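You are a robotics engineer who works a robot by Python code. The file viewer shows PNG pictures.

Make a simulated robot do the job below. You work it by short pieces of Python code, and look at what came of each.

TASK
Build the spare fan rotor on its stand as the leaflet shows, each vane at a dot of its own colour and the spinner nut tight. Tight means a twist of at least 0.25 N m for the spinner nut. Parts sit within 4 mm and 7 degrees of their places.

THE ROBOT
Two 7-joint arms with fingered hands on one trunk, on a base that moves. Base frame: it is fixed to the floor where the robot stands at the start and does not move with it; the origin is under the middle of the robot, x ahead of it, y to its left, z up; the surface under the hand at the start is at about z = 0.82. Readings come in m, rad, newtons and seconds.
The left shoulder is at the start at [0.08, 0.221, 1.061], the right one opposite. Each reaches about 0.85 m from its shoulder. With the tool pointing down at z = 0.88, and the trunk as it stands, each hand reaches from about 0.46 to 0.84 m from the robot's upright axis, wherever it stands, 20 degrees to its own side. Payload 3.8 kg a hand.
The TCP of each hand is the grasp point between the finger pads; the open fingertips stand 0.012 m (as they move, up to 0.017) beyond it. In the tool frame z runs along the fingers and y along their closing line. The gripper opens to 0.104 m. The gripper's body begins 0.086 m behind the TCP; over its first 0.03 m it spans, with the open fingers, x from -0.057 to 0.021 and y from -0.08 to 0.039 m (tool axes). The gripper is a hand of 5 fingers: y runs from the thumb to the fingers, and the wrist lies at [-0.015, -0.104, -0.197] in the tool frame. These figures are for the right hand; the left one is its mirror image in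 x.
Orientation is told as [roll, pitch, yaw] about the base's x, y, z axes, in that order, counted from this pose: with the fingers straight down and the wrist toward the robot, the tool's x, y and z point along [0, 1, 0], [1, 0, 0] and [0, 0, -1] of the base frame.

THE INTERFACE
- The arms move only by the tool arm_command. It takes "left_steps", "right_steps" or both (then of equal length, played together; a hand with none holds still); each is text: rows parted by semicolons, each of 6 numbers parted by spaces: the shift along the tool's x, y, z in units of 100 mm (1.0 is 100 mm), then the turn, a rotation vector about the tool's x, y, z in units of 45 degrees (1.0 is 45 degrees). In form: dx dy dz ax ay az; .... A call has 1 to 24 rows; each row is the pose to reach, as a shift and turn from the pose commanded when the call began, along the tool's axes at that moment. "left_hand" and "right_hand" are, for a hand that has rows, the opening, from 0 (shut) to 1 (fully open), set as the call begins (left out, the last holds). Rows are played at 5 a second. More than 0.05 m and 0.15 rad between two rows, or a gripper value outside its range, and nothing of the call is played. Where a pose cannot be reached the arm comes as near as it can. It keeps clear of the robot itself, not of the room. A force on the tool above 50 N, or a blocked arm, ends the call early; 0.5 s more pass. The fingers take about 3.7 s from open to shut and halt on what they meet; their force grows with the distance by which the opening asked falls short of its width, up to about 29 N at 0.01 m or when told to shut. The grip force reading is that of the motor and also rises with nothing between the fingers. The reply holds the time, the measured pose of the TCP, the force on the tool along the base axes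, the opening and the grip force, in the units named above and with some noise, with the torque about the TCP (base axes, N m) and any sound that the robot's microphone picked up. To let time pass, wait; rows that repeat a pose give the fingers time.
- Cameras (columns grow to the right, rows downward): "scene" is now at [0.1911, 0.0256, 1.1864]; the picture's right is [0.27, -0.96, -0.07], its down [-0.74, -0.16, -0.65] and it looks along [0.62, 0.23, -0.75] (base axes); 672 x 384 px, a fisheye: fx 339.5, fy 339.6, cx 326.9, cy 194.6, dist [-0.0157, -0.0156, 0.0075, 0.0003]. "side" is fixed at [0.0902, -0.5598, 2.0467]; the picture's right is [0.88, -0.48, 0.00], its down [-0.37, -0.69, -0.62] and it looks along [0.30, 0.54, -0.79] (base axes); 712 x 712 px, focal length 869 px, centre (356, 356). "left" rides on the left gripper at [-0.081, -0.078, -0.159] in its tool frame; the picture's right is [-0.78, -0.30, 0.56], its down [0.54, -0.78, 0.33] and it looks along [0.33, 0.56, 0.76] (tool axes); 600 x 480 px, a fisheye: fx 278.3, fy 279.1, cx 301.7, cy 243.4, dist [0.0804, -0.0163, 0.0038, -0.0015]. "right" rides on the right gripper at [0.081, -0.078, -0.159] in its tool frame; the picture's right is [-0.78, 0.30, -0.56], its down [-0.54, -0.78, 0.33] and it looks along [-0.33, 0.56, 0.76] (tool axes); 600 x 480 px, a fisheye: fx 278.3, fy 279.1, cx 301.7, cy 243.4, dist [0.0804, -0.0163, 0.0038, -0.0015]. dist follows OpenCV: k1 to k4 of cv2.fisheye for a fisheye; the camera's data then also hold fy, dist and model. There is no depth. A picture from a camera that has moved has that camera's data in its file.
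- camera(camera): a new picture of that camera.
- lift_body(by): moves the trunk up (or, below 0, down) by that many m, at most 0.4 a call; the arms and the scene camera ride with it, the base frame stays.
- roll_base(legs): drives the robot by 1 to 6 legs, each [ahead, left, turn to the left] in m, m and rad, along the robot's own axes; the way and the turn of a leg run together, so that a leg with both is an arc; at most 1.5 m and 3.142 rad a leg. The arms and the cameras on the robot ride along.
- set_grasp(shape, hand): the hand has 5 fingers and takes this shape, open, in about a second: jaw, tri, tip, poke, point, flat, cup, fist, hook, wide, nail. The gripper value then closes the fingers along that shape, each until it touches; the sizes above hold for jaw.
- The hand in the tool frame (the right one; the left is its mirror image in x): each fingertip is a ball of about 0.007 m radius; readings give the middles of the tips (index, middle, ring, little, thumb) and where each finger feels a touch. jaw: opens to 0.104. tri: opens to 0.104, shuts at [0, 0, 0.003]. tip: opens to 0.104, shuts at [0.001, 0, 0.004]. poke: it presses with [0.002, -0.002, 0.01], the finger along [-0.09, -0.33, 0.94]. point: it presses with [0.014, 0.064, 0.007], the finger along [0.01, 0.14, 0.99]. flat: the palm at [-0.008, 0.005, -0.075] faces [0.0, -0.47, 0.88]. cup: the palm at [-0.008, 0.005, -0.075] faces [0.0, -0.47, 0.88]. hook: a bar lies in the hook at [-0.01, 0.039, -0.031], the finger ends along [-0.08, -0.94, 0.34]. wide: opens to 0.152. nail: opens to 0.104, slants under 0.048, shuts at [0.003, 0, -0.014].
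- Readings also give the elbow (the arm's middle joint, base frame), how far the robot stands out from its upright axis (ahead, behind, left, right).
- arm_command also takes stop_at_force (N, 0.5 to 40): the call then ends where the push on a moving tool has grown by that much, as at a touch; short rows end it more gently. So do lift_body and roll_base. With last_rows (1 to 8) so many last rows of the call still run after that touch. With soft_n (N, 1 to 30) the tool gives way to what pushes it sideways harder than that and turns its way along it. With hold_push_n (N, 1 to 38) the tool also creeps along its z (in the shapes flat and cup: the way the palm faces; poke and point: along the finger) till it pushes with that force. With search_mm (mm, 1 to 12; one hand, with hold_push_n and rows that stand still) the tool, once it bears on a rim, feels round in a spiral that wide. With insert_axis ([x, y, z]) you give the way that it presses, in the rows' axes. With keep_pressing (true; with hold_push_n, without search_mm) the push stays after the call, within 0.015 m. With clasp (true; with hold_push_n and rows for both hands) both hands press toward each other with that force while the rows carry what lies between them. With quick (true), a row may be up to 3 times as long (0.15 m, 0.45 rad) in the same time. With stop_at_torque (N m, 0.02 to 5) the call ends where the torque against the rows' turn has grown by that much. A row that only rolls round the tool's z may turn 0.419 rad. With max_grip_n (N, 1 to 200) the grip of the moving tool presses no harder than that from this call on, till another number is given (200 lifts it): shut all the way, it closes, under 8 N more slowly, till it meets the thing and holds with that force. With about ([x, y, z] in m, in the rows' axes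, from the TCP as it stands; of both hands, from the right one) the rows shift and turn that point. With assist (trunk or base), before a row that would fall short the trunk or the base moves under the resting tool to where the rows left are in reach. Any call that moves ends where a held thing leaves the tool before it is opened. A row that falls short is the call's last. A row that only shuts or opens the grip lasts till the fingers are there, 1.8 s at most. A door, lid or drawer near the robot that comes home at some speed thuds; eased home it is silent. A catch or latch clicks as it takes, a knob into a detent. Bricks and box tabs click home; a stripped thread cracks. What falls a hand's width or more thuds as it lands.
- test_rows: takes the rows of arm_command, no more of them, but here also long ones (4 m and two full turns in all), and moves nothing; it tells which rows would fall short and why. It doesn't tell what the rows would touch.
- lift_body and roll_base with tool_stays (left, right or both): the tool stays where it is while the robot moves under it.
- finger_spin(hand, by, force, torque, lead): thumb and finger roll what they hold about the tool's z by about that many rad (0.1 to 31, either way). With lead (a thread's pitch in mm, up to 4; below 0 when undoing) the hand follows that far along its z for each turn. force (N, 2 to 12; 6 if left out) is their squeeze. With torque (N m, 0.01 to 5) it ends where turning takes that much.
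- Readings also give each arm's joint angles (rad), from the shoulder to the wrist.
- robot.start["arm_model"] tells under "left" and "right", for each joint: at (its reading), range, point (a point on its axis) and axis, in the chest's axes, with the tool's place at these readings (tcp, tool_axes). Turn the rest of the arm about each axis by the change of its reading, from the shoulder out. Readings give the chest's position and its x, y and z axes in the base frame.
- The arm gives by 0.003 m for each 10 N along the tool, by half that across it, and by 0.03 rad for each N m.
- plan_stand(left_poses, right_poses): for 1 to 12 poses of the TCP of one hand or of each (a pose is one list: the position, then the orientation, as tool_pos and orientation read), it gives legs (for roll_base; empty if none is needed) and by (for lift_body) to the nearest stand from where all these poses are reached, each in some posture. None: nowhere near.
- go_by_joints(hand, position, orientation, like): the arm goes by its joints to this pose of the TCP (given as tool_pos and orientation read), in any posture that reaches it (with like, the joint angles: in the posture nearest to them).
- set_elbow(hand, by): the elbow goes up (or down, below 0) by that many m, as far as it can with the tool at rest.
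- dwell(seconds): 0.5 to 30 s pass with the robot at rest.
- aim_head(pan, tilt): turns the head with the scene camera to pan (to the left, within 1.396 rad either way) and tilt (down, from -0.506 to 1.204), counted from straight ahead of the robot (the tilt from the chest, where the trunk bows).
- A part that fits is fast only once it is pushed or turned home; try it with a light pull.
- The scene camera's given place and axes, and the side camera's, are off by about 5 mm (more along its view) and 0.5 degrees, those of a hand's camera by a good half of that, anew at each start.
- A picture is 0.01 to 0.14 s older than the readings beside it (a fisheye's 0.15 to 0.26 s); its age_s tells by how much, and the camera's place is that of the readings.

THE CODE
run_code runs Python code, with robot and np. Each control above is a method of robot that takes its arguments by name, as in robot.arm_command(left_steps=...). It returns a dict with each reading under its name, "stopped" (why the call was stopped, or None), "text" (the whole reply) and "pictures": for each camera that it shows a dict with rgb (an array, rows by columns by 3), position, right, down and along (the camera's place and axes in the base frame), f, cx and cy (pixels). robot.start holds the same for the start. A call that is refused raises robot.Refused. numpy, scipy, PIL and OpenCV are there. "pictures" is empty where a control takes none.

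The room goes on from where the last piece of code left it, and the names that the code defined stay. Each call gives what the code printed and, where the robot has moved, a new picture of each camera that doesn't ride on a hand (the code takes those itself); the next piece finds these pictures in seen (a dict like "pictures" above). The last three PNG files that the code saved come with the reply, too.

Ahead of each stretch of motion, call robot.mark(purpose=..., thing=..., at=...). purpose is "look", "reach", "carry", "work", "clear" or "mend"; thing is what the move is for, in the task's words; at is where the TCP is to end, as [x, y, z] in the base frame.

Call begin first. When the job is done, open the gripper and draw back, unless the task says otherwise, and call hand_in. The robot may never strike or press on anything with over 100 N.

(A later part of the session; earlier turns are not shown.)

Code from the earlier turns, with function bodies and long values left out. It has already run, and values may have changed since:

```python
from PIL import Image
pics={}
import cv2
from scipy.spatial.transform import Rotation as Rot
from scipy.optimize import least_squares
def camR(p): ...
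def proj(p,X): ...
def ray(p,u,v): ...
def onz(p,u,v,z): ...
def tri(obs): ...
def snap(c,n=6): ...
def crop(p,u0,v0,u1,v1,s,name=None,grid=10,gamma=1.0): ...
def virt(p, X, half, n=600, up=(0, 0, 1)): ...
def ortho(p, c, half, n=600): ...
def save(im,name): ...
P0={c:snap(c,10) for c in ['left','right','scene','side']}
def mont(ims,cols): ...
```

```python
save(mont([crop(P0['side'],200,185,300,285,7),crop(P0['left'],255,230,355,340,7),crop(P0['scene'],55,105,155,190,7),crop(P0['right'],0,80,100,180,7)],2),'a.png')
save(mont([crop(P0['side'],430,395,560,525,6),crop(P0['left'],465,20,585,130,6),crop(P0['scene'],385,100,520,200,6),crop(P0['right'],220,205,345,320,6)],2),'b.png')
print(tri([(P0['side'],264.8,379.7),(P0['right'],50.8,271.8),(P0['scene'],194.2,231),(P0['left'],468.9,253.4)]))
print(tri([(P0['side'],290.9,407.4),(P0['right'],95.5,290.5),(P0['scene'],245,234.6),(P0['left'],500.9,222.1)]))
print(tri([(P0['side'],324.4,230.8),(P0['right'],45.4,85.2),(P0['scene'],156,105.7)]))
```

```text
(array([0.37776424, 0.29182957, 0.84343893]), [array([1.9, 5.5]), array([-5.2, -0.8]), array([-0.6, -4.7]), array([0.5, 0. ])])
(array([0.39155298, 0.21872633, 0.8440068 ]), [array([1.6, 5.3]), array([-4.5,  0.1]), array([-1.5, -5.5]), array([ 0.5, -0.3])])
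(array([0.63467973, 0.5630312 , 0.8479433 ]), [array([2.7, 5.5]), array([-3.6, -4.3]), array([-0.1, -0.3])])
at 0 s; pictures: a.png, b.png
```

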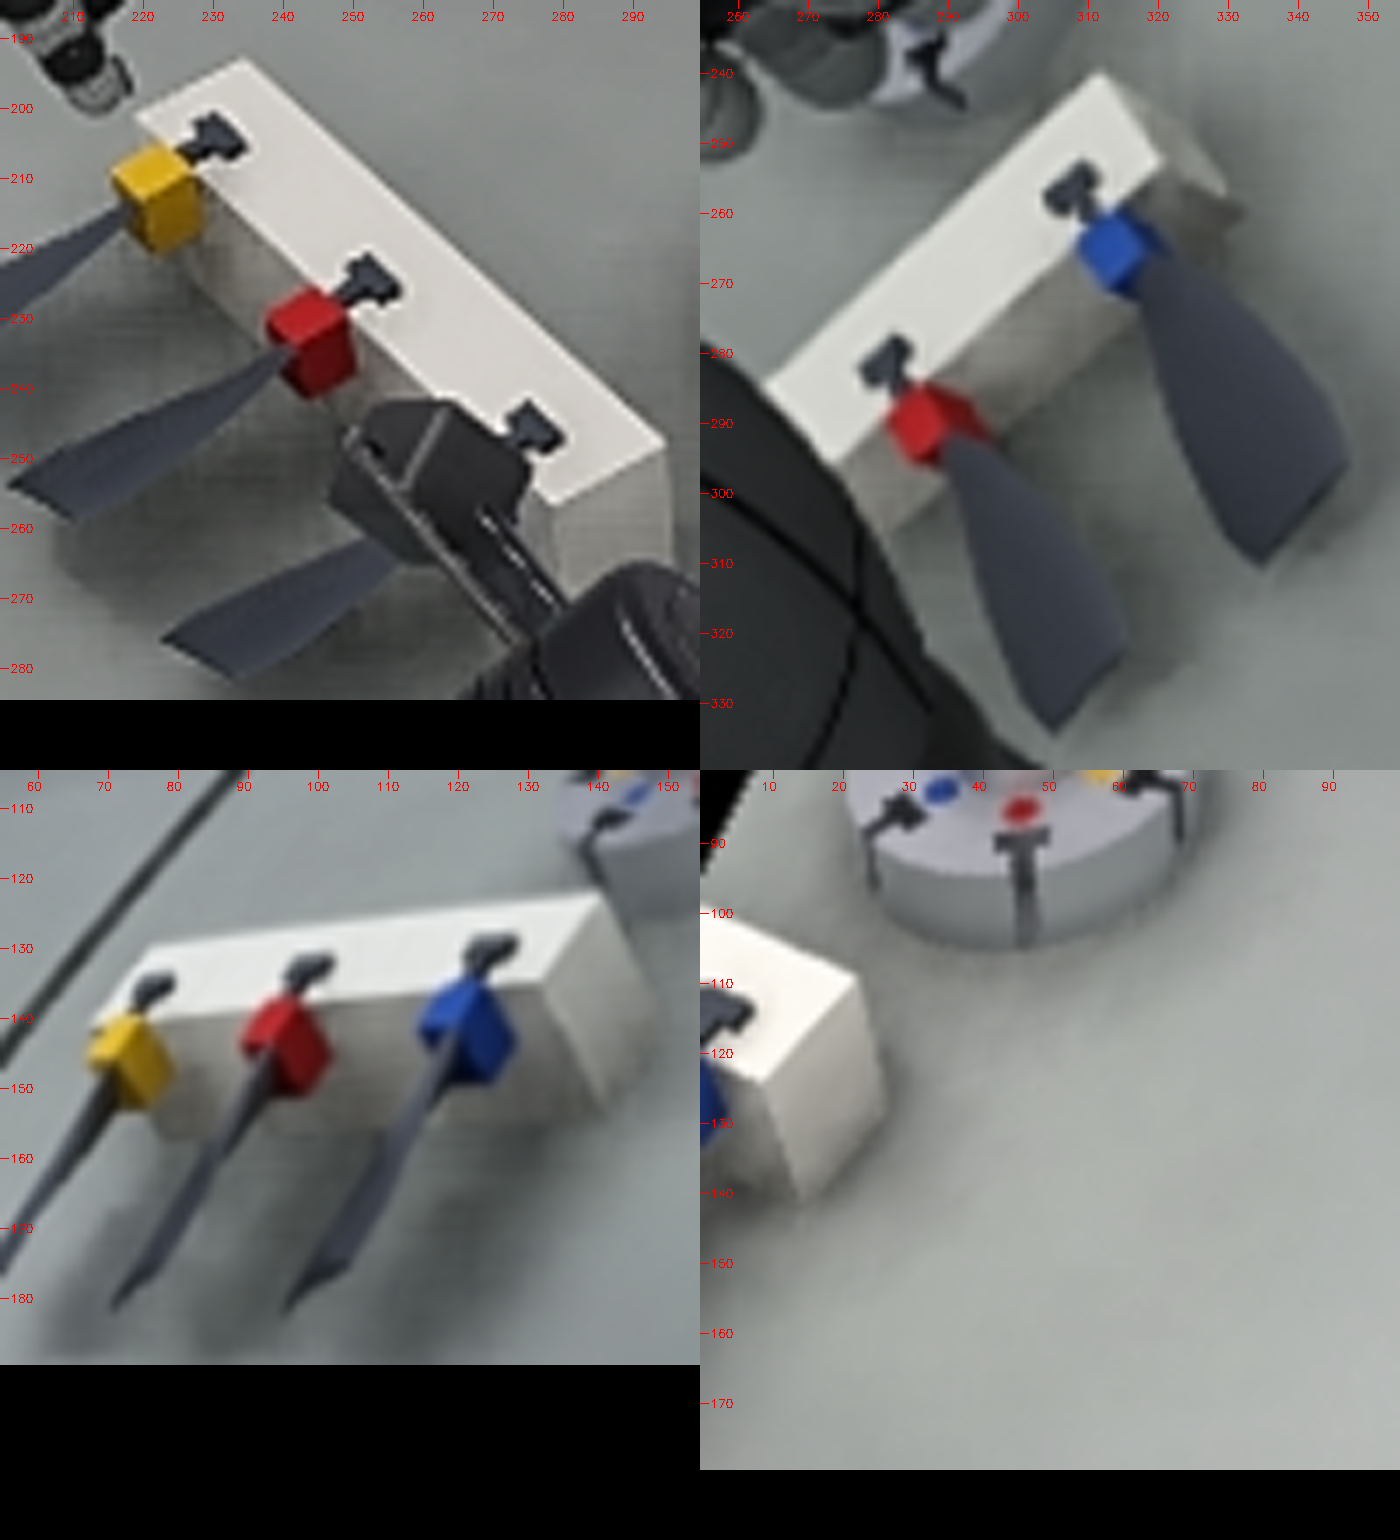

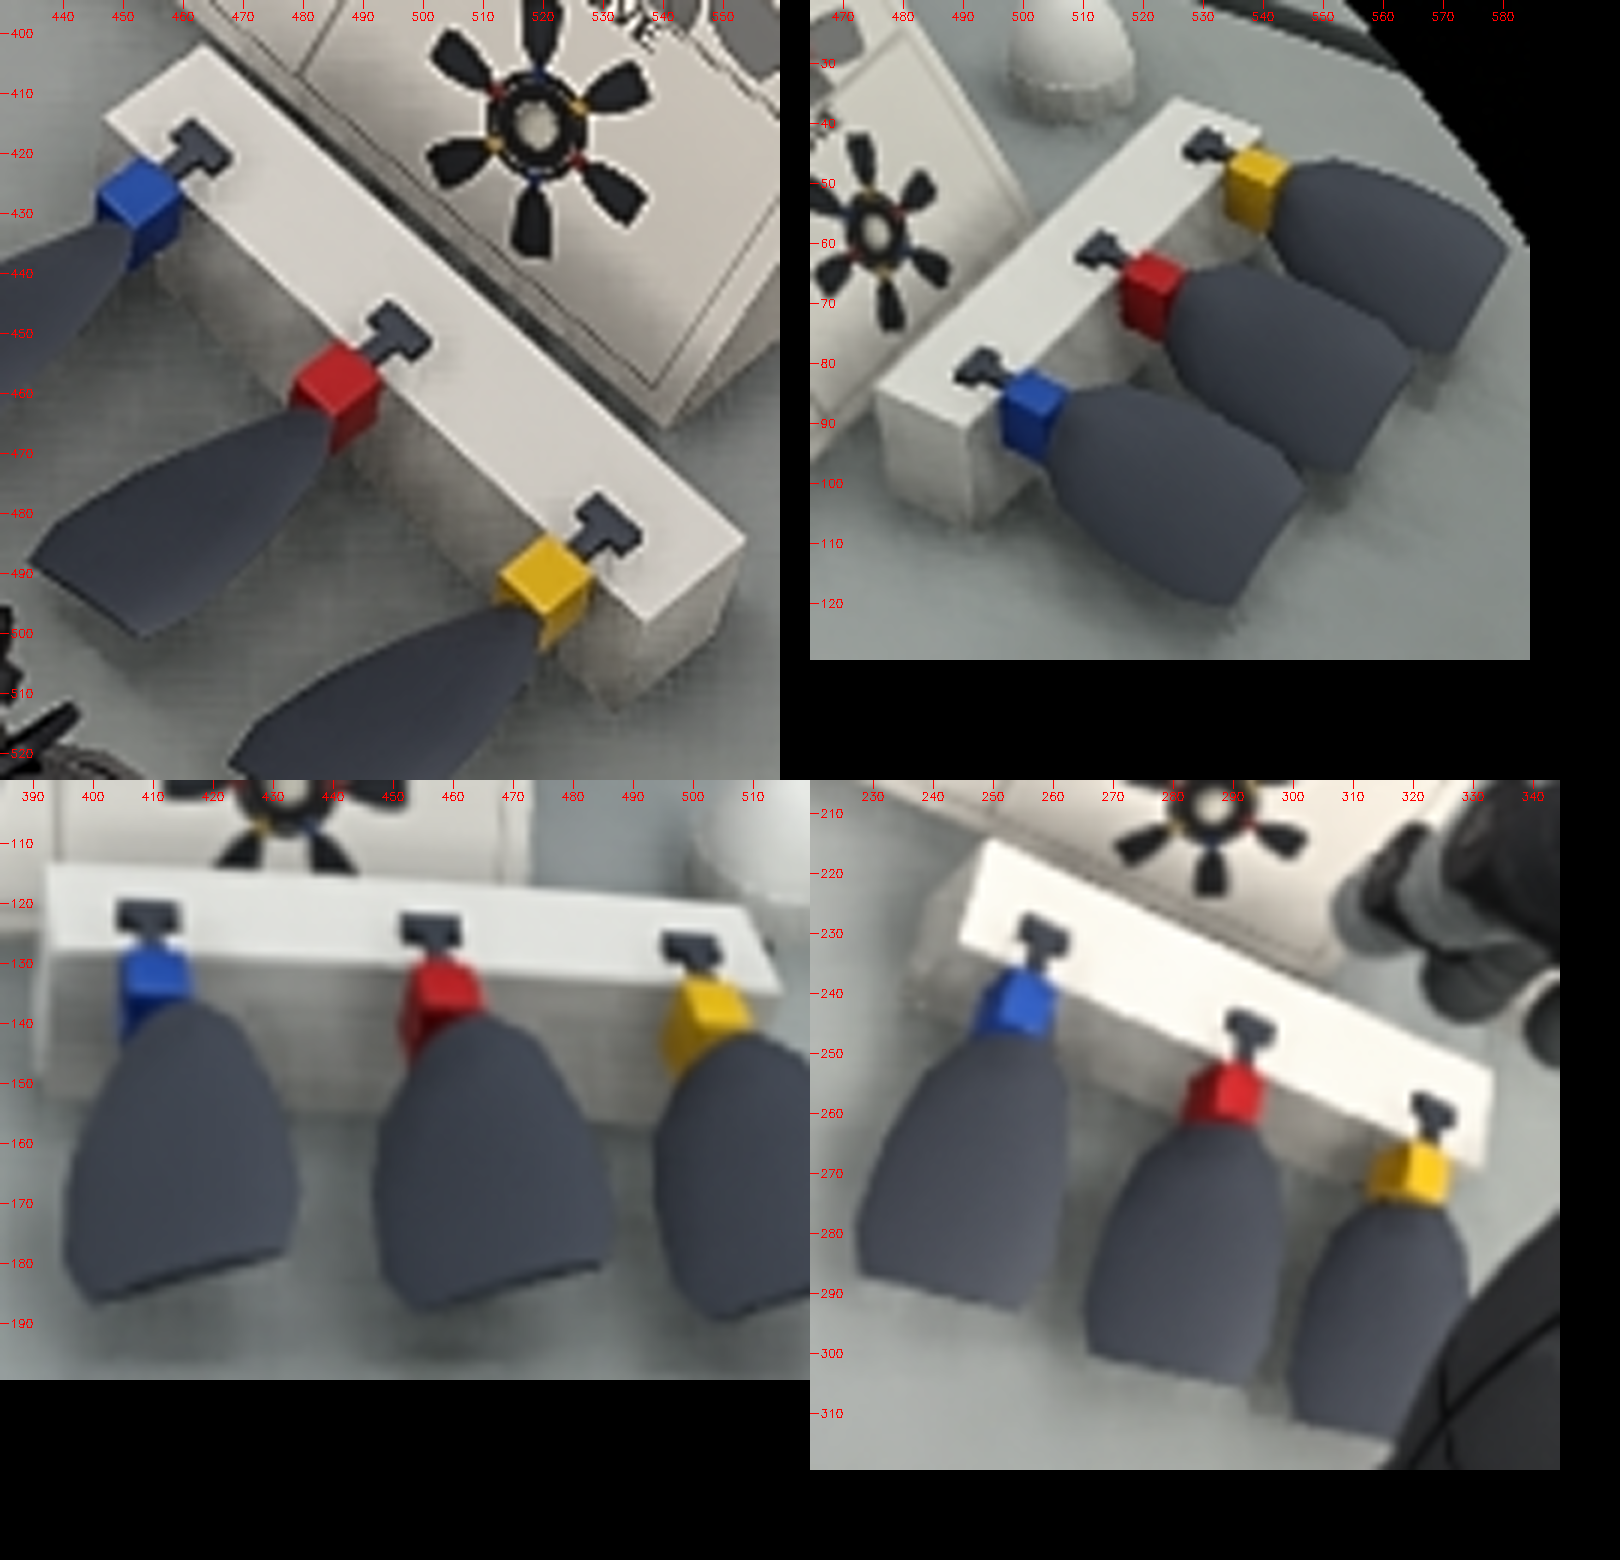

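```python
np.set_printoptions(precision=4,suppress=True,linewidth=160)
V={c+'0':dict(P0[c],cam=c) for c in P0}
OBS={
'sA':{'side0':(264.8,379.7),'right0':(50.8,271.8),'scene0':(194.2,231),'left0':(468.9,253.4)},
'sB':{'side0':(290.9,407.4),'right0':(95.5,290.5),'scene0':(245,234.6),'left0':(500.9,222.1)},
'sC':{'right0':(114.2,246.4),'scene0':(257.3,191)},
'hR':{'side0':(324.4,230.8),'right0':(45.4,85.2),'scene0':(156,105.7)},
'hY':{'side0':(337.5,227.6),'right0':(56.9,79.2),'scene0':(164.3,98.6),'left0':(291.6,212.9)},
'hB':{'side0':(314.1,224.6),'right0':(34,82.4),'scene0':(145.3,108.1)},
'hB2':{'side0':(340,218.1),'right0':(57,70.6),'scene0':(161.8,94.3)},
'hC':{'side0':(327,216.1),'right0':(45,71),'scene0':(151.9,96)},
'LLF':{'side0':(218.5,201.4),'scene0':(67.1,141.2)},
'LLB':{'side0':(234.4,192.6),'scene0':(76.2,129.6)},
'LRB':{'side0':(294.9,247.8),'left0':(311.9,239.6),'scene0':(140.4,121.9),'right0':(22.1,108.9)},
'LRF':{'side0':(278.9,256.4),'left0':(320.9,252.5),'scene0':(131.6,134.5),'right0':(8.4,123.9)},
'RLF':{'side0':(446.7,414.2),'left0':(490,90.7),'scene0':(393,128),'right0':(244.3,231.2)},
'RLB':{'side0':(463.5,401.7),'left0':(475.5,84),'scene0':(392.3,113.7),'right0':(249.2,214.2)},
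'RRB':{'side0':(554,484.3),'left0':(525.7,35.5),'scene0':(508.3,120.7),'right0':(333.5,253.3)},
'RRF':{'side0':(537.5,498.2),'left0':(540,41),'scene0':(515,135.2),'right0':(331.8,269.3)},
'lf':{'side0':(519.2,415.3),'left0':(475.3,57.8),'scene0':(432.2,99.8),'right0':(286.5,208.4)},
'tip':{'right0':(71.7,229.4),'scene0':(200,148.3),'left0':(464.4,189)},
'collar':{'right0':(78,246.8),'scene0':(213.8,183.3),'left0':(467.3,208.3),'side0':(293.6,362.3)},
'vRb':{'side0':(452.6,426.3),'left0':(501.7,84.6),'scene0':(410.6,131.2),'right0':(256.3,241.2)},
'vRr':{'side0':(485.8,457.2),'left0':(521.8,64.9),'scene0':(459.2,133.3),'right0':(290.8,256.7)},
'vRy':{'side0':(520.6,489.5),'left0':(539.3,47.2),'scene0':(503.6,136.2),'right0':(322.2,269.7)},
'vLy':{'side0':(221.4,208.7),'scene0':(71.3,142.5)},
'vLr':{'side0':(243.3,229.3),'left0':(285.5,290.3),'scene0':(93.5,140.2)},
'vLb':{'left0':(313,265.5),'scene0':(119.5,138.3)},
}
CAMS=['left','right','scene','side']
CAL={c:np.zeros(6) for c in CAMS}
def fix(p,cal=None):
    c=CAL[p['cam']] if cal is None else cal
    R=camR(p); q=dict(p); q['position']=p['position']+R.T@c[3:]
    R2=Rot.from_rotvec(c[:3]).as_matrix()@R
    q['right'],q['down'],q['along']=R2
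    return q
PT={}
def bundle(extra=None,verbose=True):
    names=[n for n in OBS if len(OBS[n])>1]
    X0=[tri([(fix(V[v]),*uv) for v,uv in OBS[n].items()])[0] for n in names]
    def res(x,parts=False):
        cal={c:x[6*i:6*i+6] for i,c in enumerate(CAMS)}; X=dict(zip(names,x[24:].reshape(-1,3)))
        r=[];d={}
        for v in V:
            ns=[n for n in names if v in OBS[n]]
            if not ns: continue
            e=proj(fix(V[v],cal[V[v]['cam']]),np.array([X[n] for n in ns]))-np.array([OBS[n][v] for n in ns])
            for n,ee in zip(ns,e): d[(n,v)]=ee
            r+=list(e.ravel()/V[v].get('sig',.4))
        for c in CAMS:
            k=.55 if c in('left','right') else 1
            r+=list(cal[c][:3]/(.006*k))+list(cal[c][3:]/(.004*k))
        for grp in [['LLF','LLB','LRB','LRF','RLF','RLB','RRB','RRF'],['sA','sB','sC'],['vRb','vRr','vRy','vLy','vLr','vLb']]:
            z=np.array([X[n][2] for n in grp]); r+=list((z-z.mean())/.0003)
        m=(X['sA']+X['sC'])/2
        r+=list((X['tip']-m)[:2]/.0005)+list((X['collar']-m)[:2]/.0005)
        if extra: r+=list(extra(X,cal))
        return (cal,X,d) if parts else np.array(r)
    s=least_squares(res,np.r_[np.concatenate([CAL[c] for c in CAMS]),np.ravel(X0)],loss='soft_l1',f_scale=2,x_scale=.001)
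    cal,X,d=res(s.x,True); CAL.update(cal); PT.update(X)
    if verbose:
        for c in CAMS: print(c,cal[c])
        for n in names: print(n,X[n],max(np.abs(d[(n,v)]).max() for v in OBS[n]).round(1))
    return s
s=bundle()
```

```text
left [ 0.0031 -0.0013  0.0018  0.0005 -0.0003  0.0021]
right [-0.0015  0.0021 -0.0037  0.0012  0.0009 -0.0053]
scene [-0.0043 -0.0035  0.0033 -0.0015 -0.0014  0.0078]
side [ 0.0077 -0.0037 -0.0016  0.0007  0.0026 -0.0005]
sA [0.38   0.2914 0.8353] 0.2
sB [0.394  0.2178 0.8353] 0.1
sC [0.4677 0.2319 0.8353] 0.1
hR [0.6319 0.5532 0.8505] 0.1
hY [0.6582 0.5481 0.8514] 0.4
hB [0.6219 0.5782 0.8507] 0.2
hB2 [0.6759 0.5705 0.8502] 0.3
hC [0.6493 0.5748 0.8637] 0.1
LLF [0.4765 0.7087 0.871 ] 0.2
LLB [0.5147 0.7171 0.871 ] 0.1
LRB [0.5522 0.5202 0.871 ] 0.3
LRF [0.5155 0.5134 0.871 ] 0.3
RLF [0.6022 0.062  0.8709] 0.5
RLB [0.6387 0.0687 0.871 ] 0.3
RRB [ 0.6767 -0.1276  0.871 ] 0.3
RRF [ 0.6401 -0.1346  0.8709] 0.5
lf [0.7071 0.0061 0.8652] 0.3
tip [0.4243 0.2616 0.9494] 0.4
collar [0.4238 0.2616 0.8909] 0.2
vRb [0.5966 0.0354 0.8738] 0.3
vRr [ 0.6105 -0.038   0.8737] 0.4
vRy [ 0.6248 -0.1114  0.8738] 0.3
vLy [0.4724 0.683  0.8737] 0.2
vLr [0.4863 0.6097 0.8737] 0.4
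vLb [0.4999 0.536  0.8736] 0.7
at 0 s; pictures: none, as the robot has not moved
```

```python
F={v:fix(V[v]) for v in V}
def stretch(im,lo,hi): return np.clip((im.astype(float)-lo)/(hi-lo)*255,0,255).astype(np.uint8)
S=np.array([0.4239,0.2616])
ims=[stretch(ortho(F[v],[*S,0.891],0.03,480),60,230) for v in ['left0','right0','scene0','side0']]
ims+=[ortho(F[v],PT['hC'],0.03,480) for v in ['side0','right0']]
save(mont(ims,3),'a.png')
ims=[stretch(virt(F[v],[*S,0.915],0.045,700)['rgb'],60,220) for v in ['left0','right0','scene0','side0']]
save(mont(ims,2),'b.png')
save(mont([ortho(F[v],[0.649,0.5747,0.8505],0.065,650) for v in ['side0','right0']]+[ortho(F[v],[0.58,-0.04,0.8737],0.065,650) for v in ['side0','right0']],2),'c.png')
```

```text
at 0 s; pictures: a.png, b.png, c.png
```

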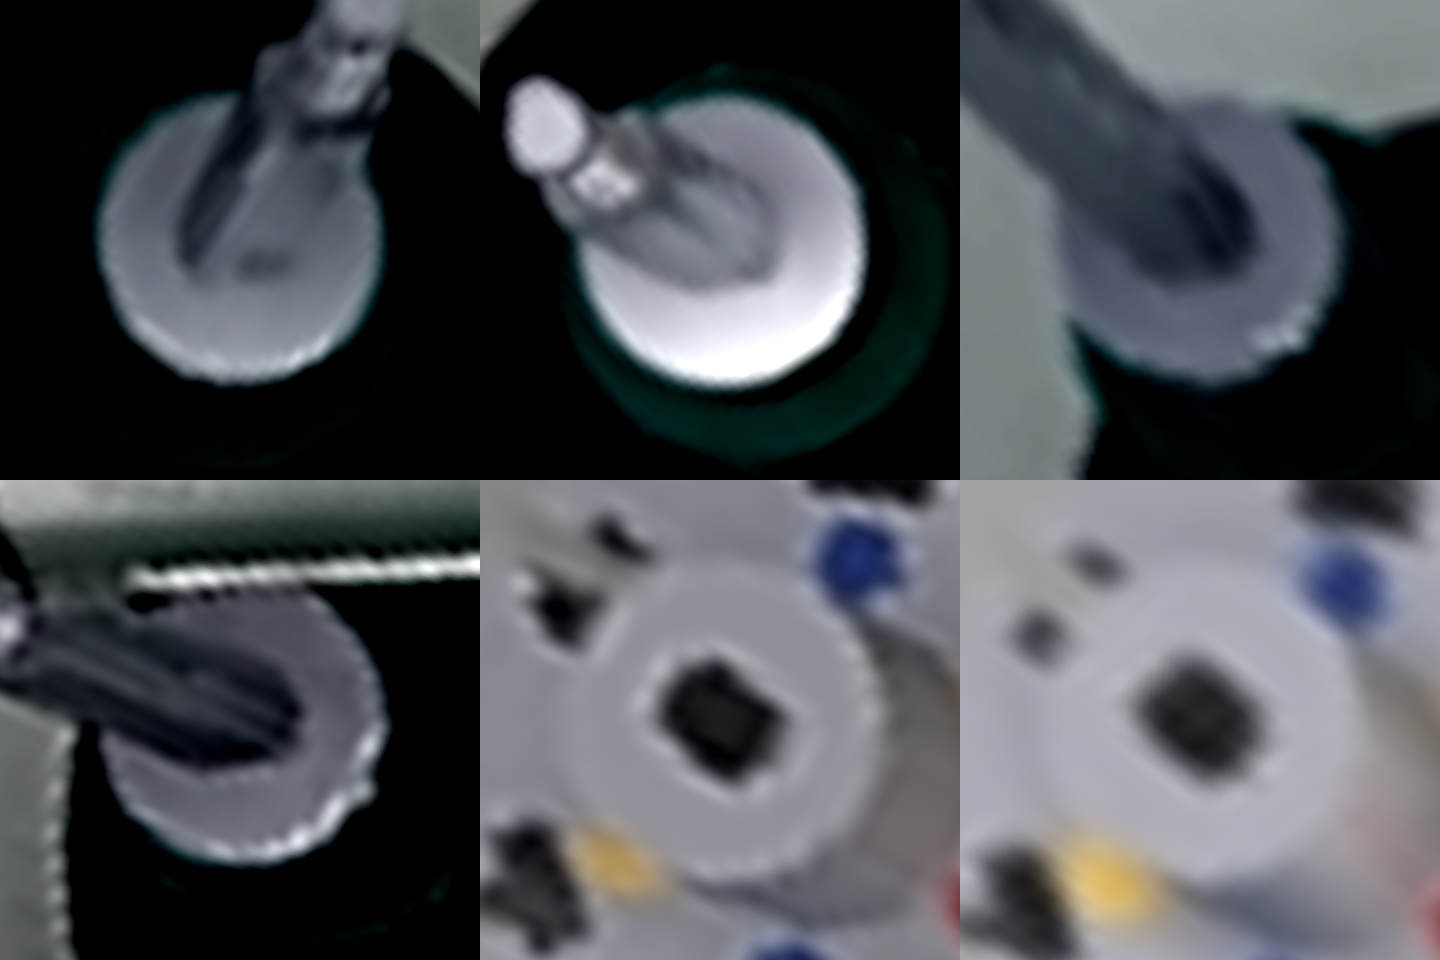

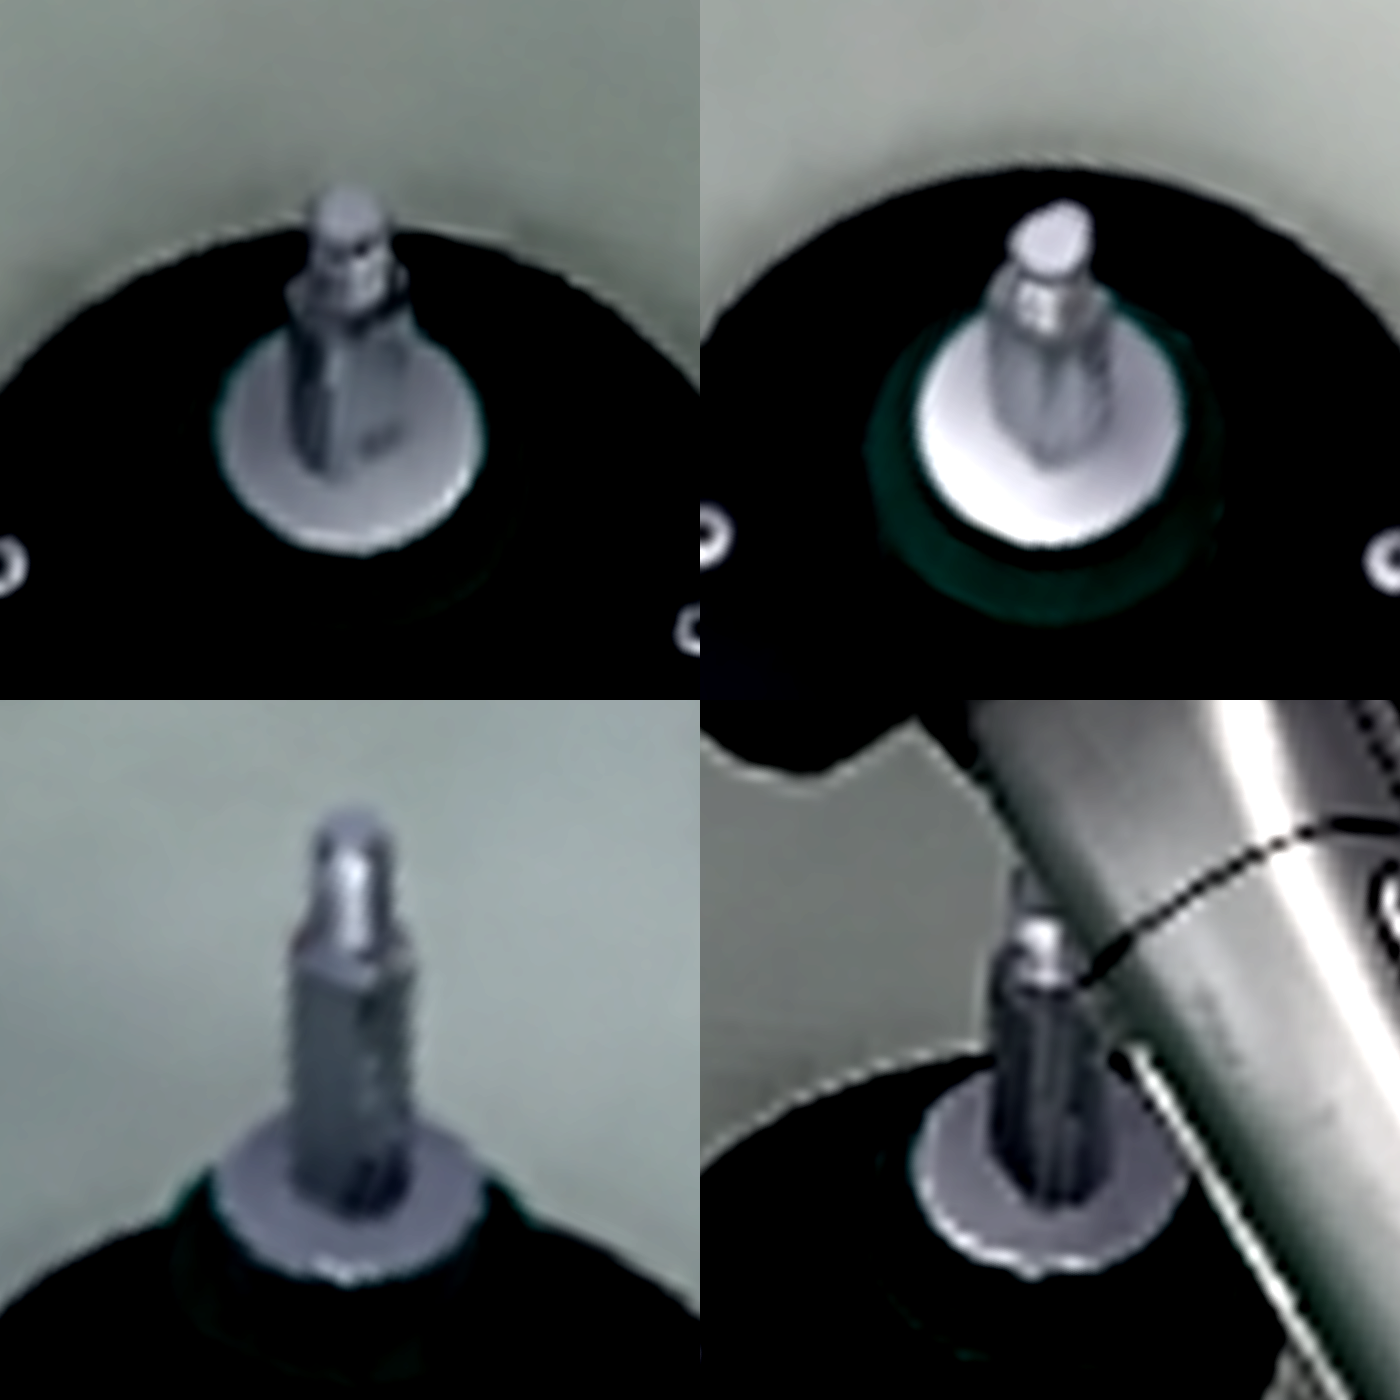

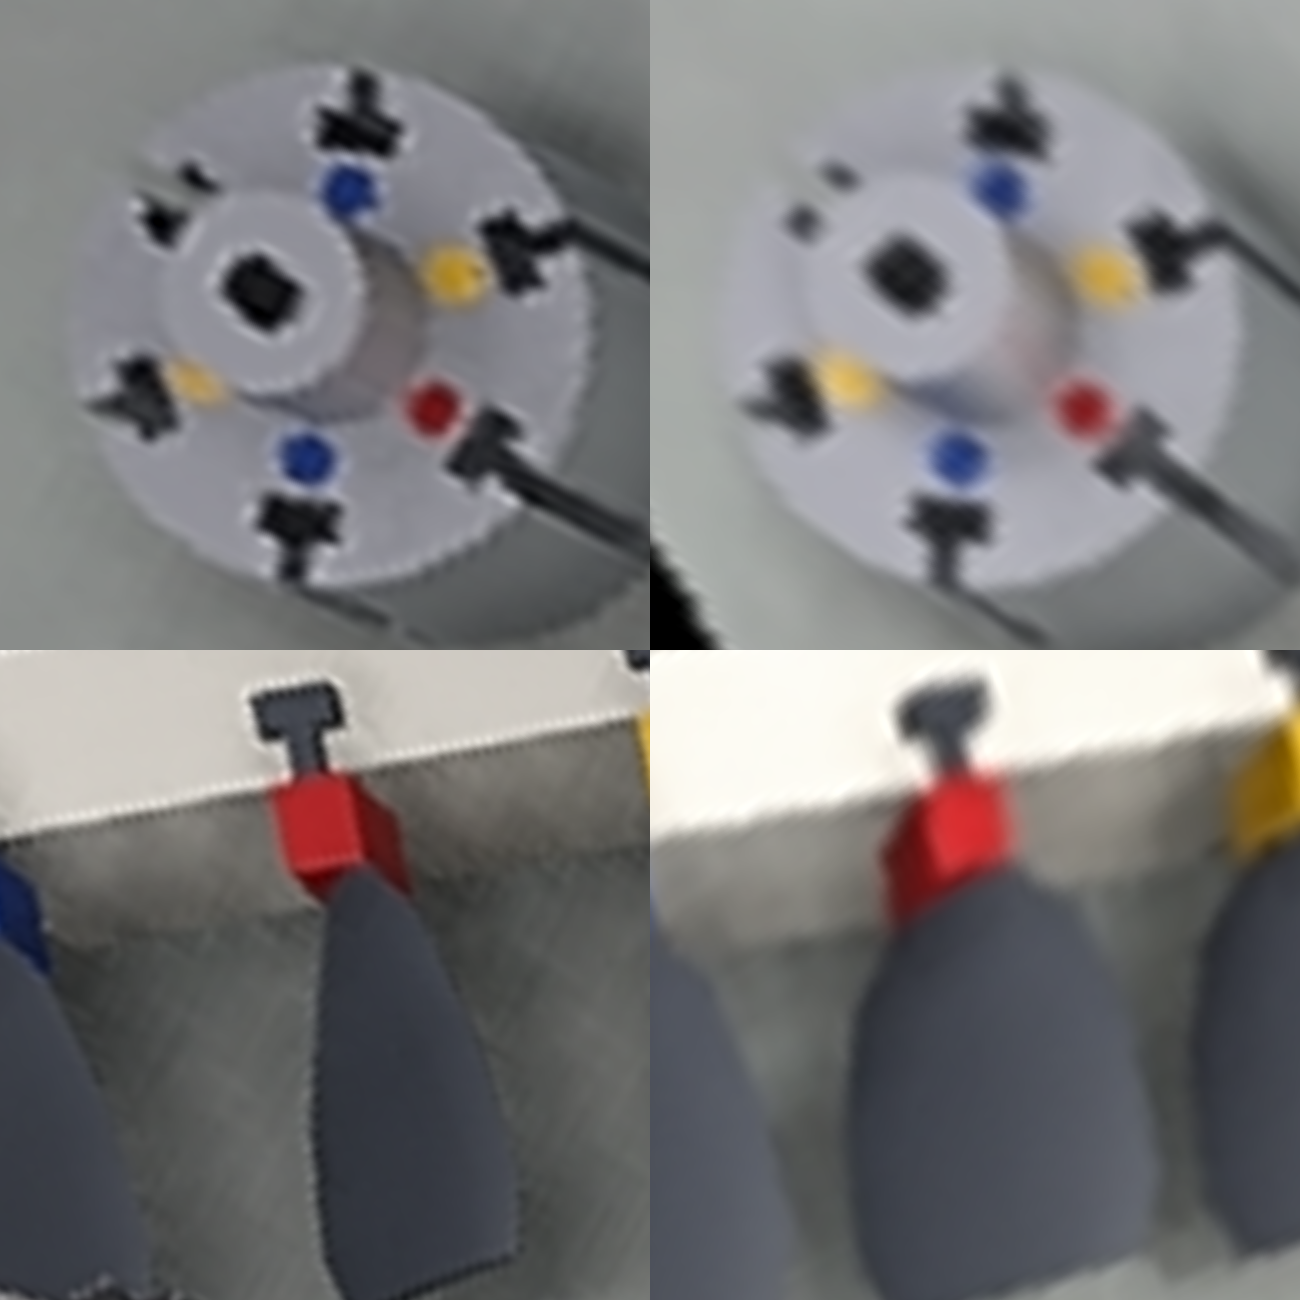

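```python
AM={h:{k:np.array(v) for k,v in robot.start['arm_model'][h].items()} for h in ['left','right']}
R0=np.array([[0,1,0],[1,0,0],[0,0,-1.]]).T
def Rof(o): return Rot.from_euler('xyz',o).as_matrix()@R0
def Ryaw(deg): return Rof([0,0,np.radians(deg)])
def rod(a,t):
    K=np.array([[0,-a[2],a[1]],[a[2],0,-a[0]],[-a[1],a[0],0]]); return np.eye(3)+np.sin(t)*K+(1-np.cos(t))*K@K
for h in AM: AM[h]['axis']/=np.linalg.norm(AM[h]['axis'],axis=1)[:,None]
def fk(h,q):
    m=AM[h]; R=np.eye(3); t=np.zeros(3); ax=[];pt=[]
    for i in range(7):
        a=R@m['axis'][i]; p=R@m['point'][i]+t; ax.append(a); pt.append(p)
        Q=rod(a,q[i]-m['at'][i]); R=Q@R; t=Q@(t-p)+p
    return R@m['tcp']+t,R@m['tool_axes'].T,np.array(ax),np.array(pt)
def ik(h,P,R,q0,it=60,center=0.1):
    m=AM[h]; q=np.array(q0,float); lo,hi=m['range'].T
    for k in range(it):
        p,Rr,ax,pt=fk(h,q); e=np.r_[P-p,.3*Rot.from_matrix(R@Rr.T).as_rotvec()]
        J=np.r_[np.cross(ax,p-pt).T,.3*ax.T]
        Ji=J.T@np.linalg.inv(J@J.T+1e-4*np.eye(6))
        g=np.maximum(0,.5-(q-lo))-np.maximum(0,.5-(hi-q))
        dq=Ji@e+(np.eye(7)-Ji@J)@g*(center*5 if k<it-8 else 0)
        q=np.clip(q+dq*min(1,.4/max(np.abs(dq).max(),1e-9)),lo,hi)
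    return q,np.linalg.norm(e),min((q-lo).min(),(hi-q).min())
st=robot.start
Cp=np.array(st['chest position']); CR=np.array(st['chest axes']).T
TZ=0.825
disc=onz(F['scene0'],545,261.5,TZ+.003); print('disc',disc)
print('spin',tri([(F['side0'],607.3,487),(F['scene0'],512.5,111),(F['left0'],508.3,29.5)]))
def dirv(d): return np.array([np.cos(np.radians(d)),np.sin(np.radians(d)),0])
S3=np.array([*S,0.91])
def poses(h,alt):
    if h=='left':
        y0=-79.1; L=[(PT['vL'+c]-[0,0,.008],y0) for c in 'ryb']; ds=[90,150,30] if alt==0 else [-90,-30,-150]
    else:
        y0=100.9; L=[(PT['vR'+c]-[0,0,.008],y0) for c in 'ryb']; ds=[-90,-30,-150] if alt==0 else [90,150,30]
    if alt==1:
        y0+=180 if h=='left' else -180; L=[(p,y0) for p,_ in L]
    return L+[(S3+.063*dirv(190.9+d),y0+d) for d in ds]
for alt in [0,1]:
    for h in ['left','right']:
        for p,y in poses(h,alt):
            r=robot.plan_stand(**{h+'_poses':[[*map(float,p),0,0,float(np.radians(y))]]})
            print(alt,h,p,round(y),r['text'][:150].replace('\n',' | '))
```

```text
disc [ 0.4398 -0.1755  0.828 ]
spin (array([ 0.7633, -0.159 ,  0.8373]), [array([-0.6,  0.3]), array([0.1, 0.8]), array([-0.6, -0.8])])
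0 left [0.4863 0.6097 0.8657] -79 legs: [[0.075, 0.15, 0.0]] | by: 0.0
0 left [0.4724 0.683  0.8657] -79 legs: [[0.15, 0.15, 0.0]] | by: 0.0
0 left [0.4999 0.536  0.8656] -79 legs: [[0.075, 0.075, 0.0]] | by: 0.0
0 left [0.4358 0.1997 0.91  ] 11 legs: [] | by: 0.0
0 left [0.4834 0.241  0.91  ] 71 legs: [] | by: 0.0
0 left [0.3763 0.2204 0.91  ] -49 legs: [] | by: 0.0
0 right [ 0.6105 -0.038   0.8657] 101 legs: [[0.075, 0.0, 0.0]] | by: 0.0
0 right [ 0.6248 -0.1114  0.8658] 101 legs: [[0.075, 0.0, 0.0]] | by: 0.0
0 right [0.5966 0.0354 0.8658] 101 legs: [[0.075, 0.075, 0.0]] | by: 0.0
0 right [0.412  0.3235 0.91  ] 11 legs: [[0.0, 0.075, 0.0]] | by: 0.0
0 right [0.3644 0.2822 0.91  ] 71 legs: [] | by: 0.0
0 right [0.4715 0.3028 0.91  ] -49 legs: [[0.15, 0.15, 0.0]] | by: 0.0
1 left [0.4863 0.6097 0.8657] 101 legs: [] | by: 0.0
1 left [0.4724 0.683  0.8657] 101 legs: [[0.0, 0.075, 0.0]] | by: 0.0
1 left [0.4999 0.536  0.8656] 101 legs: [] | by: 0.0
1 left [0.412  0.3235 0.91  ] 11 legs: [] | by: 0.0
1 left [0.3644 0.2822 0.91  ] 71 legs: [] | by: -0.1
1 left [0.4715 0.3028 0.91  ] -49 legs: [] | by: 0.0
1 right [ 0.6105 -0.038   0.8657] -79 legs: [[0.075, 0.075, 0.0]] | by: 0.0
1 right [ 0.6248 -0.1114  0.8658] -79 legs: [[0.075, 0.0, 0.0]] | by: 0.0
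1 right [0.5966 0.0354 0.8658] -79 legs: [[0.075, 0.075, 0.0]] | by: 0.0
1 right [0.4358 0.1997 0.91  ] 11 legs: [] | by: 0.0
1 right [0.4834 0.241  0.91  ] 71 legs: [[0.075, 0.0, 0.0]] | by: 0.0
1 right [0.3763 0.2204 0.91  ] -49 legs: [[0.0, 0.075, 0.0]] | by: 0.0
at 0 s; pictures: scene, side
```

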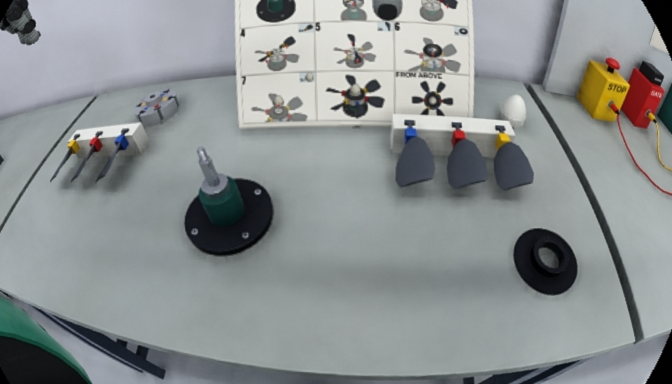

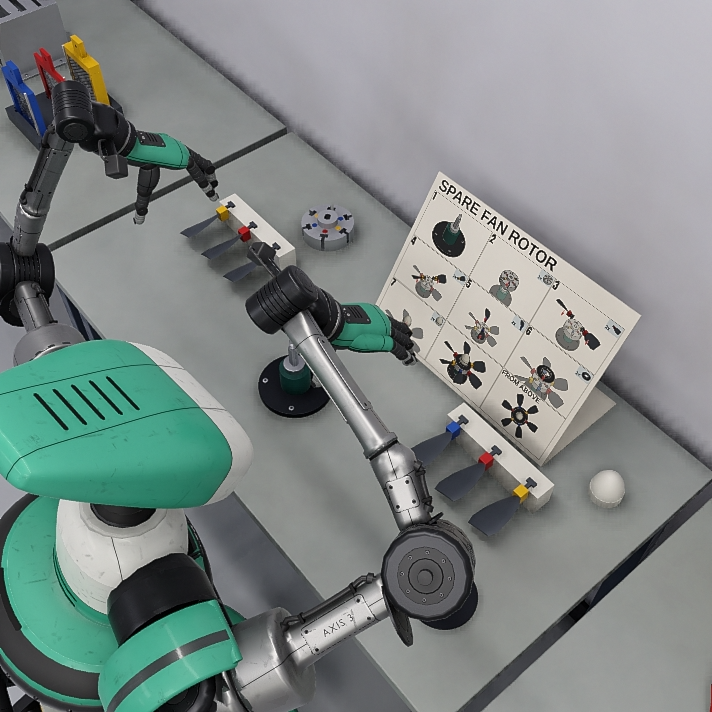

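```python
for uv in [(0,289),(335,376),(640,343)]: print(onz(F['scene0'],*uv,TZ))
for uv in [(240,500),(418,710),(70,295)]: print(onz(F['side0'],*uv,TZ))
A=10.87; eu=dirv(A); ev=dirv(A+90)
def W(p): return np.array([(p-S3)@eu,(p-S3)@ev,p[2]])
print('edge',W(onz(F['scene0'],335,376,TZ)),'robot',W(np.zeros(3)),'disc',W(disc),'hub',W(PT['hC']),W(PT['vLr']),W(PT['vRr']))
rng=np.random.default_rng(0)
def chest(b):
    Rz=Rot.from_euler('z',b[2]).as_matrix(); return np.array([b[0],b[1],b[3] if len(b)>3 else 0])+Rz@(Cp-[-.0036,.0006,0]),Rz@CR
def sols(h,p,R,ch,n=10):
    c,Rc=ch; P=Rc.T@(p-c); Rr=Rc.T@R; out=[]
    for k in range(n):
        q0=AM[h]['at'] if k==0 else rng.uniform(*AM[h]['range'].T)
        q,e,m=ik(h,P,Rr,q0,40)
        if e<5e-4: out.append((m,q))
    return sorted(out,key=lambda a:-a[0])
import time
t=time.time()
for back in [.40,.46]:
    b=[*(S3-back*eu)[:2],np.radians(A)]; ch=chest(b); print('base',b)
    for alt in [0,1]:
        for p,y in poses('left',alt):
            o=sols('left',p,Ryaw(y),ch,12); print(alt,W(p),round(y),len(o),*( [round(o[0][0],2),o[0][1].round(2)] if o else []))
print(time.time()-t)
```

```text
[0.1398 0.658  0.825 ]
[0.2558 0.0609 0.825 ]
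[ 0.3304 -0.3437  0.825 ]
[0.2486 0.1039 0.825 ]
[ 0.3297 -0.3029  0.825 ]
[0.1447 0.6528 0.825 ]
edge [-0.203  -0.1653  0.825 ] robot [-0.4656 -0.177   0.    ] disc [-0.0669 -0.4322  0.828 ] hub [0.2805 0.265  0.8637] [0.1269 0.3301 0.8737] [ 0.1267 -0.3294  0.8737]
base [np.float64(0.031076964708173893), np.float64(0.1861674941148263), np.float64(0.1897172896917836)]
0 [0.1269 0.3301 0.8657] -79 7 0.48 [-0.67  2.08  0.65  1.44 -0.54  1.25  1.56]
0 [0.1271 0.4047 0.8657] -79 5 0.5 [ 2.17  1.18 -2.07  1.23 -0.74  1.48  1.51]
0 [0.1263 0.2551 0.8656] -79 6 0.43 [-0.7   2.14  0.73  1.58 -0.57  1.11  1.72]
0 [ 0.    -0.063  0.91 ] 11 3 0.35 [ 2.25  0.26 -1.72  2.16  1.29 -1.52  1.92]
0 [ 0.0546 -0.0315  0.91  ] 71 4 0.35 [ 2.51 -0.05 -2.03  1.69 -1.25  1.63 -0.61]
0 [-0.0545 -0.0315  0.91  ] -49 7 0.09 [ 1.3   0.55 -0.97  2.42  1.1  -1.56  0.57]
1 [0.1269 0.3301 0.8657] 101 10 0.28 [-0.75  2.29  0.87  1.82  1.43 -1.72  2.39]
1 [0.1271 0.4047 0.8657] 101 12 0.39 [-0.61  2.18  0.68  1.78  1.38 -1.62  2.24]
1 [0.1263 0.2551 0.8656] 101 3 0.27 [ 2.35  0.66 -2.22  1.79 -1.58  1.74 -0.6 ]
1 [-0.     0.063  0.91 ] 11 6 0.04 [ 2.04  0.79 -1.58  2.48  1.15 -1.62  1.68]
1 [-0.0546  0.0315  0.91  ] 71 2 0.33 [ 2.59  0.16 -1.91  2.18 -1.19  1.65 -0.32]
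1 [0.0545 0.0315 0.91  ] -49 5 0.36 [ 1.68  0.88 -1.28  2.15  1.45 -1.14  0.24]
base [np.float64(-0.027846490585600014), np.float64(0.17485261823205023), np.float64(0.1897172896917836)]
0 [0.1269 0.3301 0.8657] -79 6 0.41 [ 1.61  0.95 -1.21  1.09  2.01 -1.59 -1.41]
0 [0.1271 0.4047 0.8657] -79 6 0.45 [ 2.05  0.9  -2.07  0.81 -0.61  1.56  1.38]
0 [0.1263 0.2551 0.8656] -79 9 0.54 [ 1.63  0.91 -1.27  1.26 -1.12  1.47  1.89]
0 [ 0.    -0.063  0.91 ] 11 4 0.51 [ 2.36  0.25 -1.88  2.    1.34 -1.32  1.8 ]
0 [ 0.0546 -0.0315  0.91  ] 71 2 0.32 [ 2.42 -0.08 -2.08  1.48 -1.32  1.63 -0.77]
0 [-0.0545 -0.0315  0.91  ] -49 3 0.28 [ 1.28  0.53 -0.93  2.24  1.12 -1.52  0.39]
1 [0.1269 0.3301 0.8657] 101 5 0.3 [ 2.24  0.73 -2.17  1.53 -1.74  1.71 -0.88]
1 [0.1271 0.4047 0.8657] 101 6 0.23 [-0.78  2.33  0.78  1.5   1.42 -1.58  2.13]
1 [0.1263 0.2551 0.8656] 101 2 0.3 [ 2.26  0.54 -2.19  1.51  1.54 -1.71  2.39]
1 [-0.     0.063  0.91 ] 11 6 0.22 [ 1.92  0.77 -1.51  2.29  1.07 -1.58  1.51]
1 [-0.0546  0.0315  0.91  ] 71 3 0.38 [ 2.58  0.16 -2.01  2.03 -1.27  1.62 -0.48]
1 [0.0545 0.0315 0.91  ] -49 6 0.59 [ 1.42  0.69 -0.98  1.92  1.35 -1.33  0.05]
4.104985237121582
at 0 s; pictures: none, as the robot has not moved
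```

```python
for uv in [(160,372),(135,350),(60,322),(470,378),(620,352),(660,362)]: print(uv,W(onz(F['scene0'],*uv,0)),W(onz(F['scene0'],*uv,0.4)))
save(mont([crop(P0['scene'],0,270,336,384,4,grid=20),crop(P0['scene'],336,270,672,384,4,grid=20),crop(P0['right'],0,366,336,480,4,grid=20)],1),'a.png')
def track(h,q,way,ch):
    c,Rc=ch; out=[]
    for (p0,y0),(p1,y1) in zip(way[:-1],way[1:]):
        mm=9;ee=0
        for s_ in np.linspace(0,1,16)[1:]:
            p=p0+(p1-p0)*s_; q,e,m=ik(h,Rc.T@(p-c),Rc.T@Ryaw(y0+(y1-y0)*s_),q,14); mm=min(mm,m); ee=max(ee,e)
        out.append((round(mm,2),round(ee,3),q.round(2)))
    return out
up=np.array([0,0,1.])
for back in [.46,.49]:
    b=[*(S3-back*eu)[:2],np.radians(A)]; ch=chest(b); print('base',b)
    p0=np.array([b[0],b[1],0])+Rot.from_euler('z',b[2]).apply(st['left_tool_pos'])
    way=[(p0,A),(PT['hC'],-25),(S3+.08*up,25),(S3+.01*up,25)]
    for c_,d in zip('ryb',[-90,-30,-150]):
        way+=[(PT['vL'+c_]-.008*up,100.9),(S3+.063*dirv(190.9+d)+.04*up,100.9+d),(S3+.063*dirv(190.9+d),100.9+d)]
    for o in track('left',AM['left']['at'],way,ch): print(o)
```

```text
(160, 372) [-0.1498  0.5362  0.    ] [-0.1895  0.2919  0.4   ]
(135, 350) [-0.0901  0.6801  0.    ] [-0.1501  0.3871  0.4   ]
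(60, 322) [-0.0858  1.1876  0.    ] [-0.1472  0.7227  0.4   ]
(470, 378) [-0.068 -0.592  0.   ] [-0.1354 -0.4544  0.4   ]
(620, 352) [-0.0772 -1.3316  0.    ] [-0.1415 -0.9436  0.4   ]
(660, 362) [-0.1891 -1.608   0.    ] [-0.2155 -1.1264  0.4   ]
base [np.float64(-0.027846490585600014), np.float64(0.17485261823205023), np.float64(0.1897172896917836)]
(np.float64(0.0), np.float64(0.003), array([-1.09,  2.57,  0.99,  0.81,  2.41, -0.84, -0.66]))
(np.float64(0.0), np.float64(0.065), array([-0.76,  2.57,  1.45,  2.04,  1.46, -1.62,  1.81]))
(np.float64(0.0), np.float64(0.069), array([-0.91,  2.57,  1.39,  2.11,  1.28, -1.59,  1.92]))
(np.float64(0.0), np.float64(0.052), array([-0.81,  2.46,  0.84,  1.53,  1.49, -1.64,  2.27]))
(np.float64(0.13), np.float64(0.0), array([-0.72,  2.4 ,  1.29,  2.26,  1.34, -1.36,  1.55]))
(np.float64(0.14), np.float64(0.0), array([-0.76,  2.42,  1.2 ,  2.29,  1.24, -1.3 ,  1.63]))
(np.float64(0.18), np.float64(0.0), array([-0.78,  2.33,  0.78,  1.5 ,  1.42, -1.58,  2.13]))
(np.float64(0.0), np.float64(0.115), array([-0.81,  2.57,  1.42,  2.05,  1.74, -1.95,  2.69]))
(np.float64(0.0), np.float64(0.12), array([-0.92,  2.57,  1.4 ,  2.08,  1.65, -1.94,  2.75]))
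(np.float64(0.0), np.float64(0.104), array([-0.89,  2.57,  0.97,  1.51,  1.53, -1.72,  2.39]))
(np.float64(0.0), np.float64(0.004), array([-0.78,  2.4 ,  1.19,  1.89,  1.95, -0.81,  0.  ]))
(np.float64(0.15), np.float64(0.0), array([-0.79,  2.41,  1.09,  1.92,  1.9 , -0.7 ,  0.01]))
base [np.float64(-0.05730821823248694), np.float64(0.16919518029066222), np.float64(0.1897172896917836)]
(np.float64(0.0), np.float64(0.108), array([-1.15,  2.57,  1.1 ,  0.51,  2.43, -0.96, -0.76]))
(np.float64(0.0), np.float64(0.073), array([-0.79,  2.57,  1.44,  1.95,  1.42, -1.6 ,  1.74]))
(np.float64(0.0), np.float64(0.074), array([-0.94,  2.57,  1.39,  2.02,  1.25, -1.56,  1.84]))
(np.float64(0.0), np.float64(0.058), array([-0.88,  2.54,  0.87,  1.37,  1.5 , -1.62,  2.2 ]))
(np.float64(0.06), np.float64(0.0), array([-0.74,  2.43,  1.27,  2.16,  1.34, -1.32,  1.49]))
(np.float64(0.12), np.float64(0.0), array([-0.77,  2.45,  1.18,  2.19,  1.24, -1.26,  1.57]))
(np.float64(0.15), np.float64(0.0), array([-0.86,  2.41,  0.82,  1.33,  1.44, -1.56,  2.07]))
(np.float64(0.0), np.float64(0.12), array([-0.84,  2.57,  1.41,  1.97,  1.67, -1.95,  2.61]))
(np.float64(0.0), np.float64(0.124), array([-0.95,  2.57,  1.39,  2.  ,  1.59, -1.94,  2.66]))
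(np.float64(0.0), np.float64(0.109), array([-0.99,  2.57,  1.05,  1.35,  1.47, -1.75,  2.31]))
(np.float64(0.0), np.float64(0.024), array([-0.81,  2.45,  1.19,  1.77,  2.01, -0.82, -0.09]))
(np.float64(0.1), np.float64(0.0), array([-0.82,  2.47,  1.09,  1.79,  1.98, -0.71, -0.09]))
at 0 s; pictures: a.png
```

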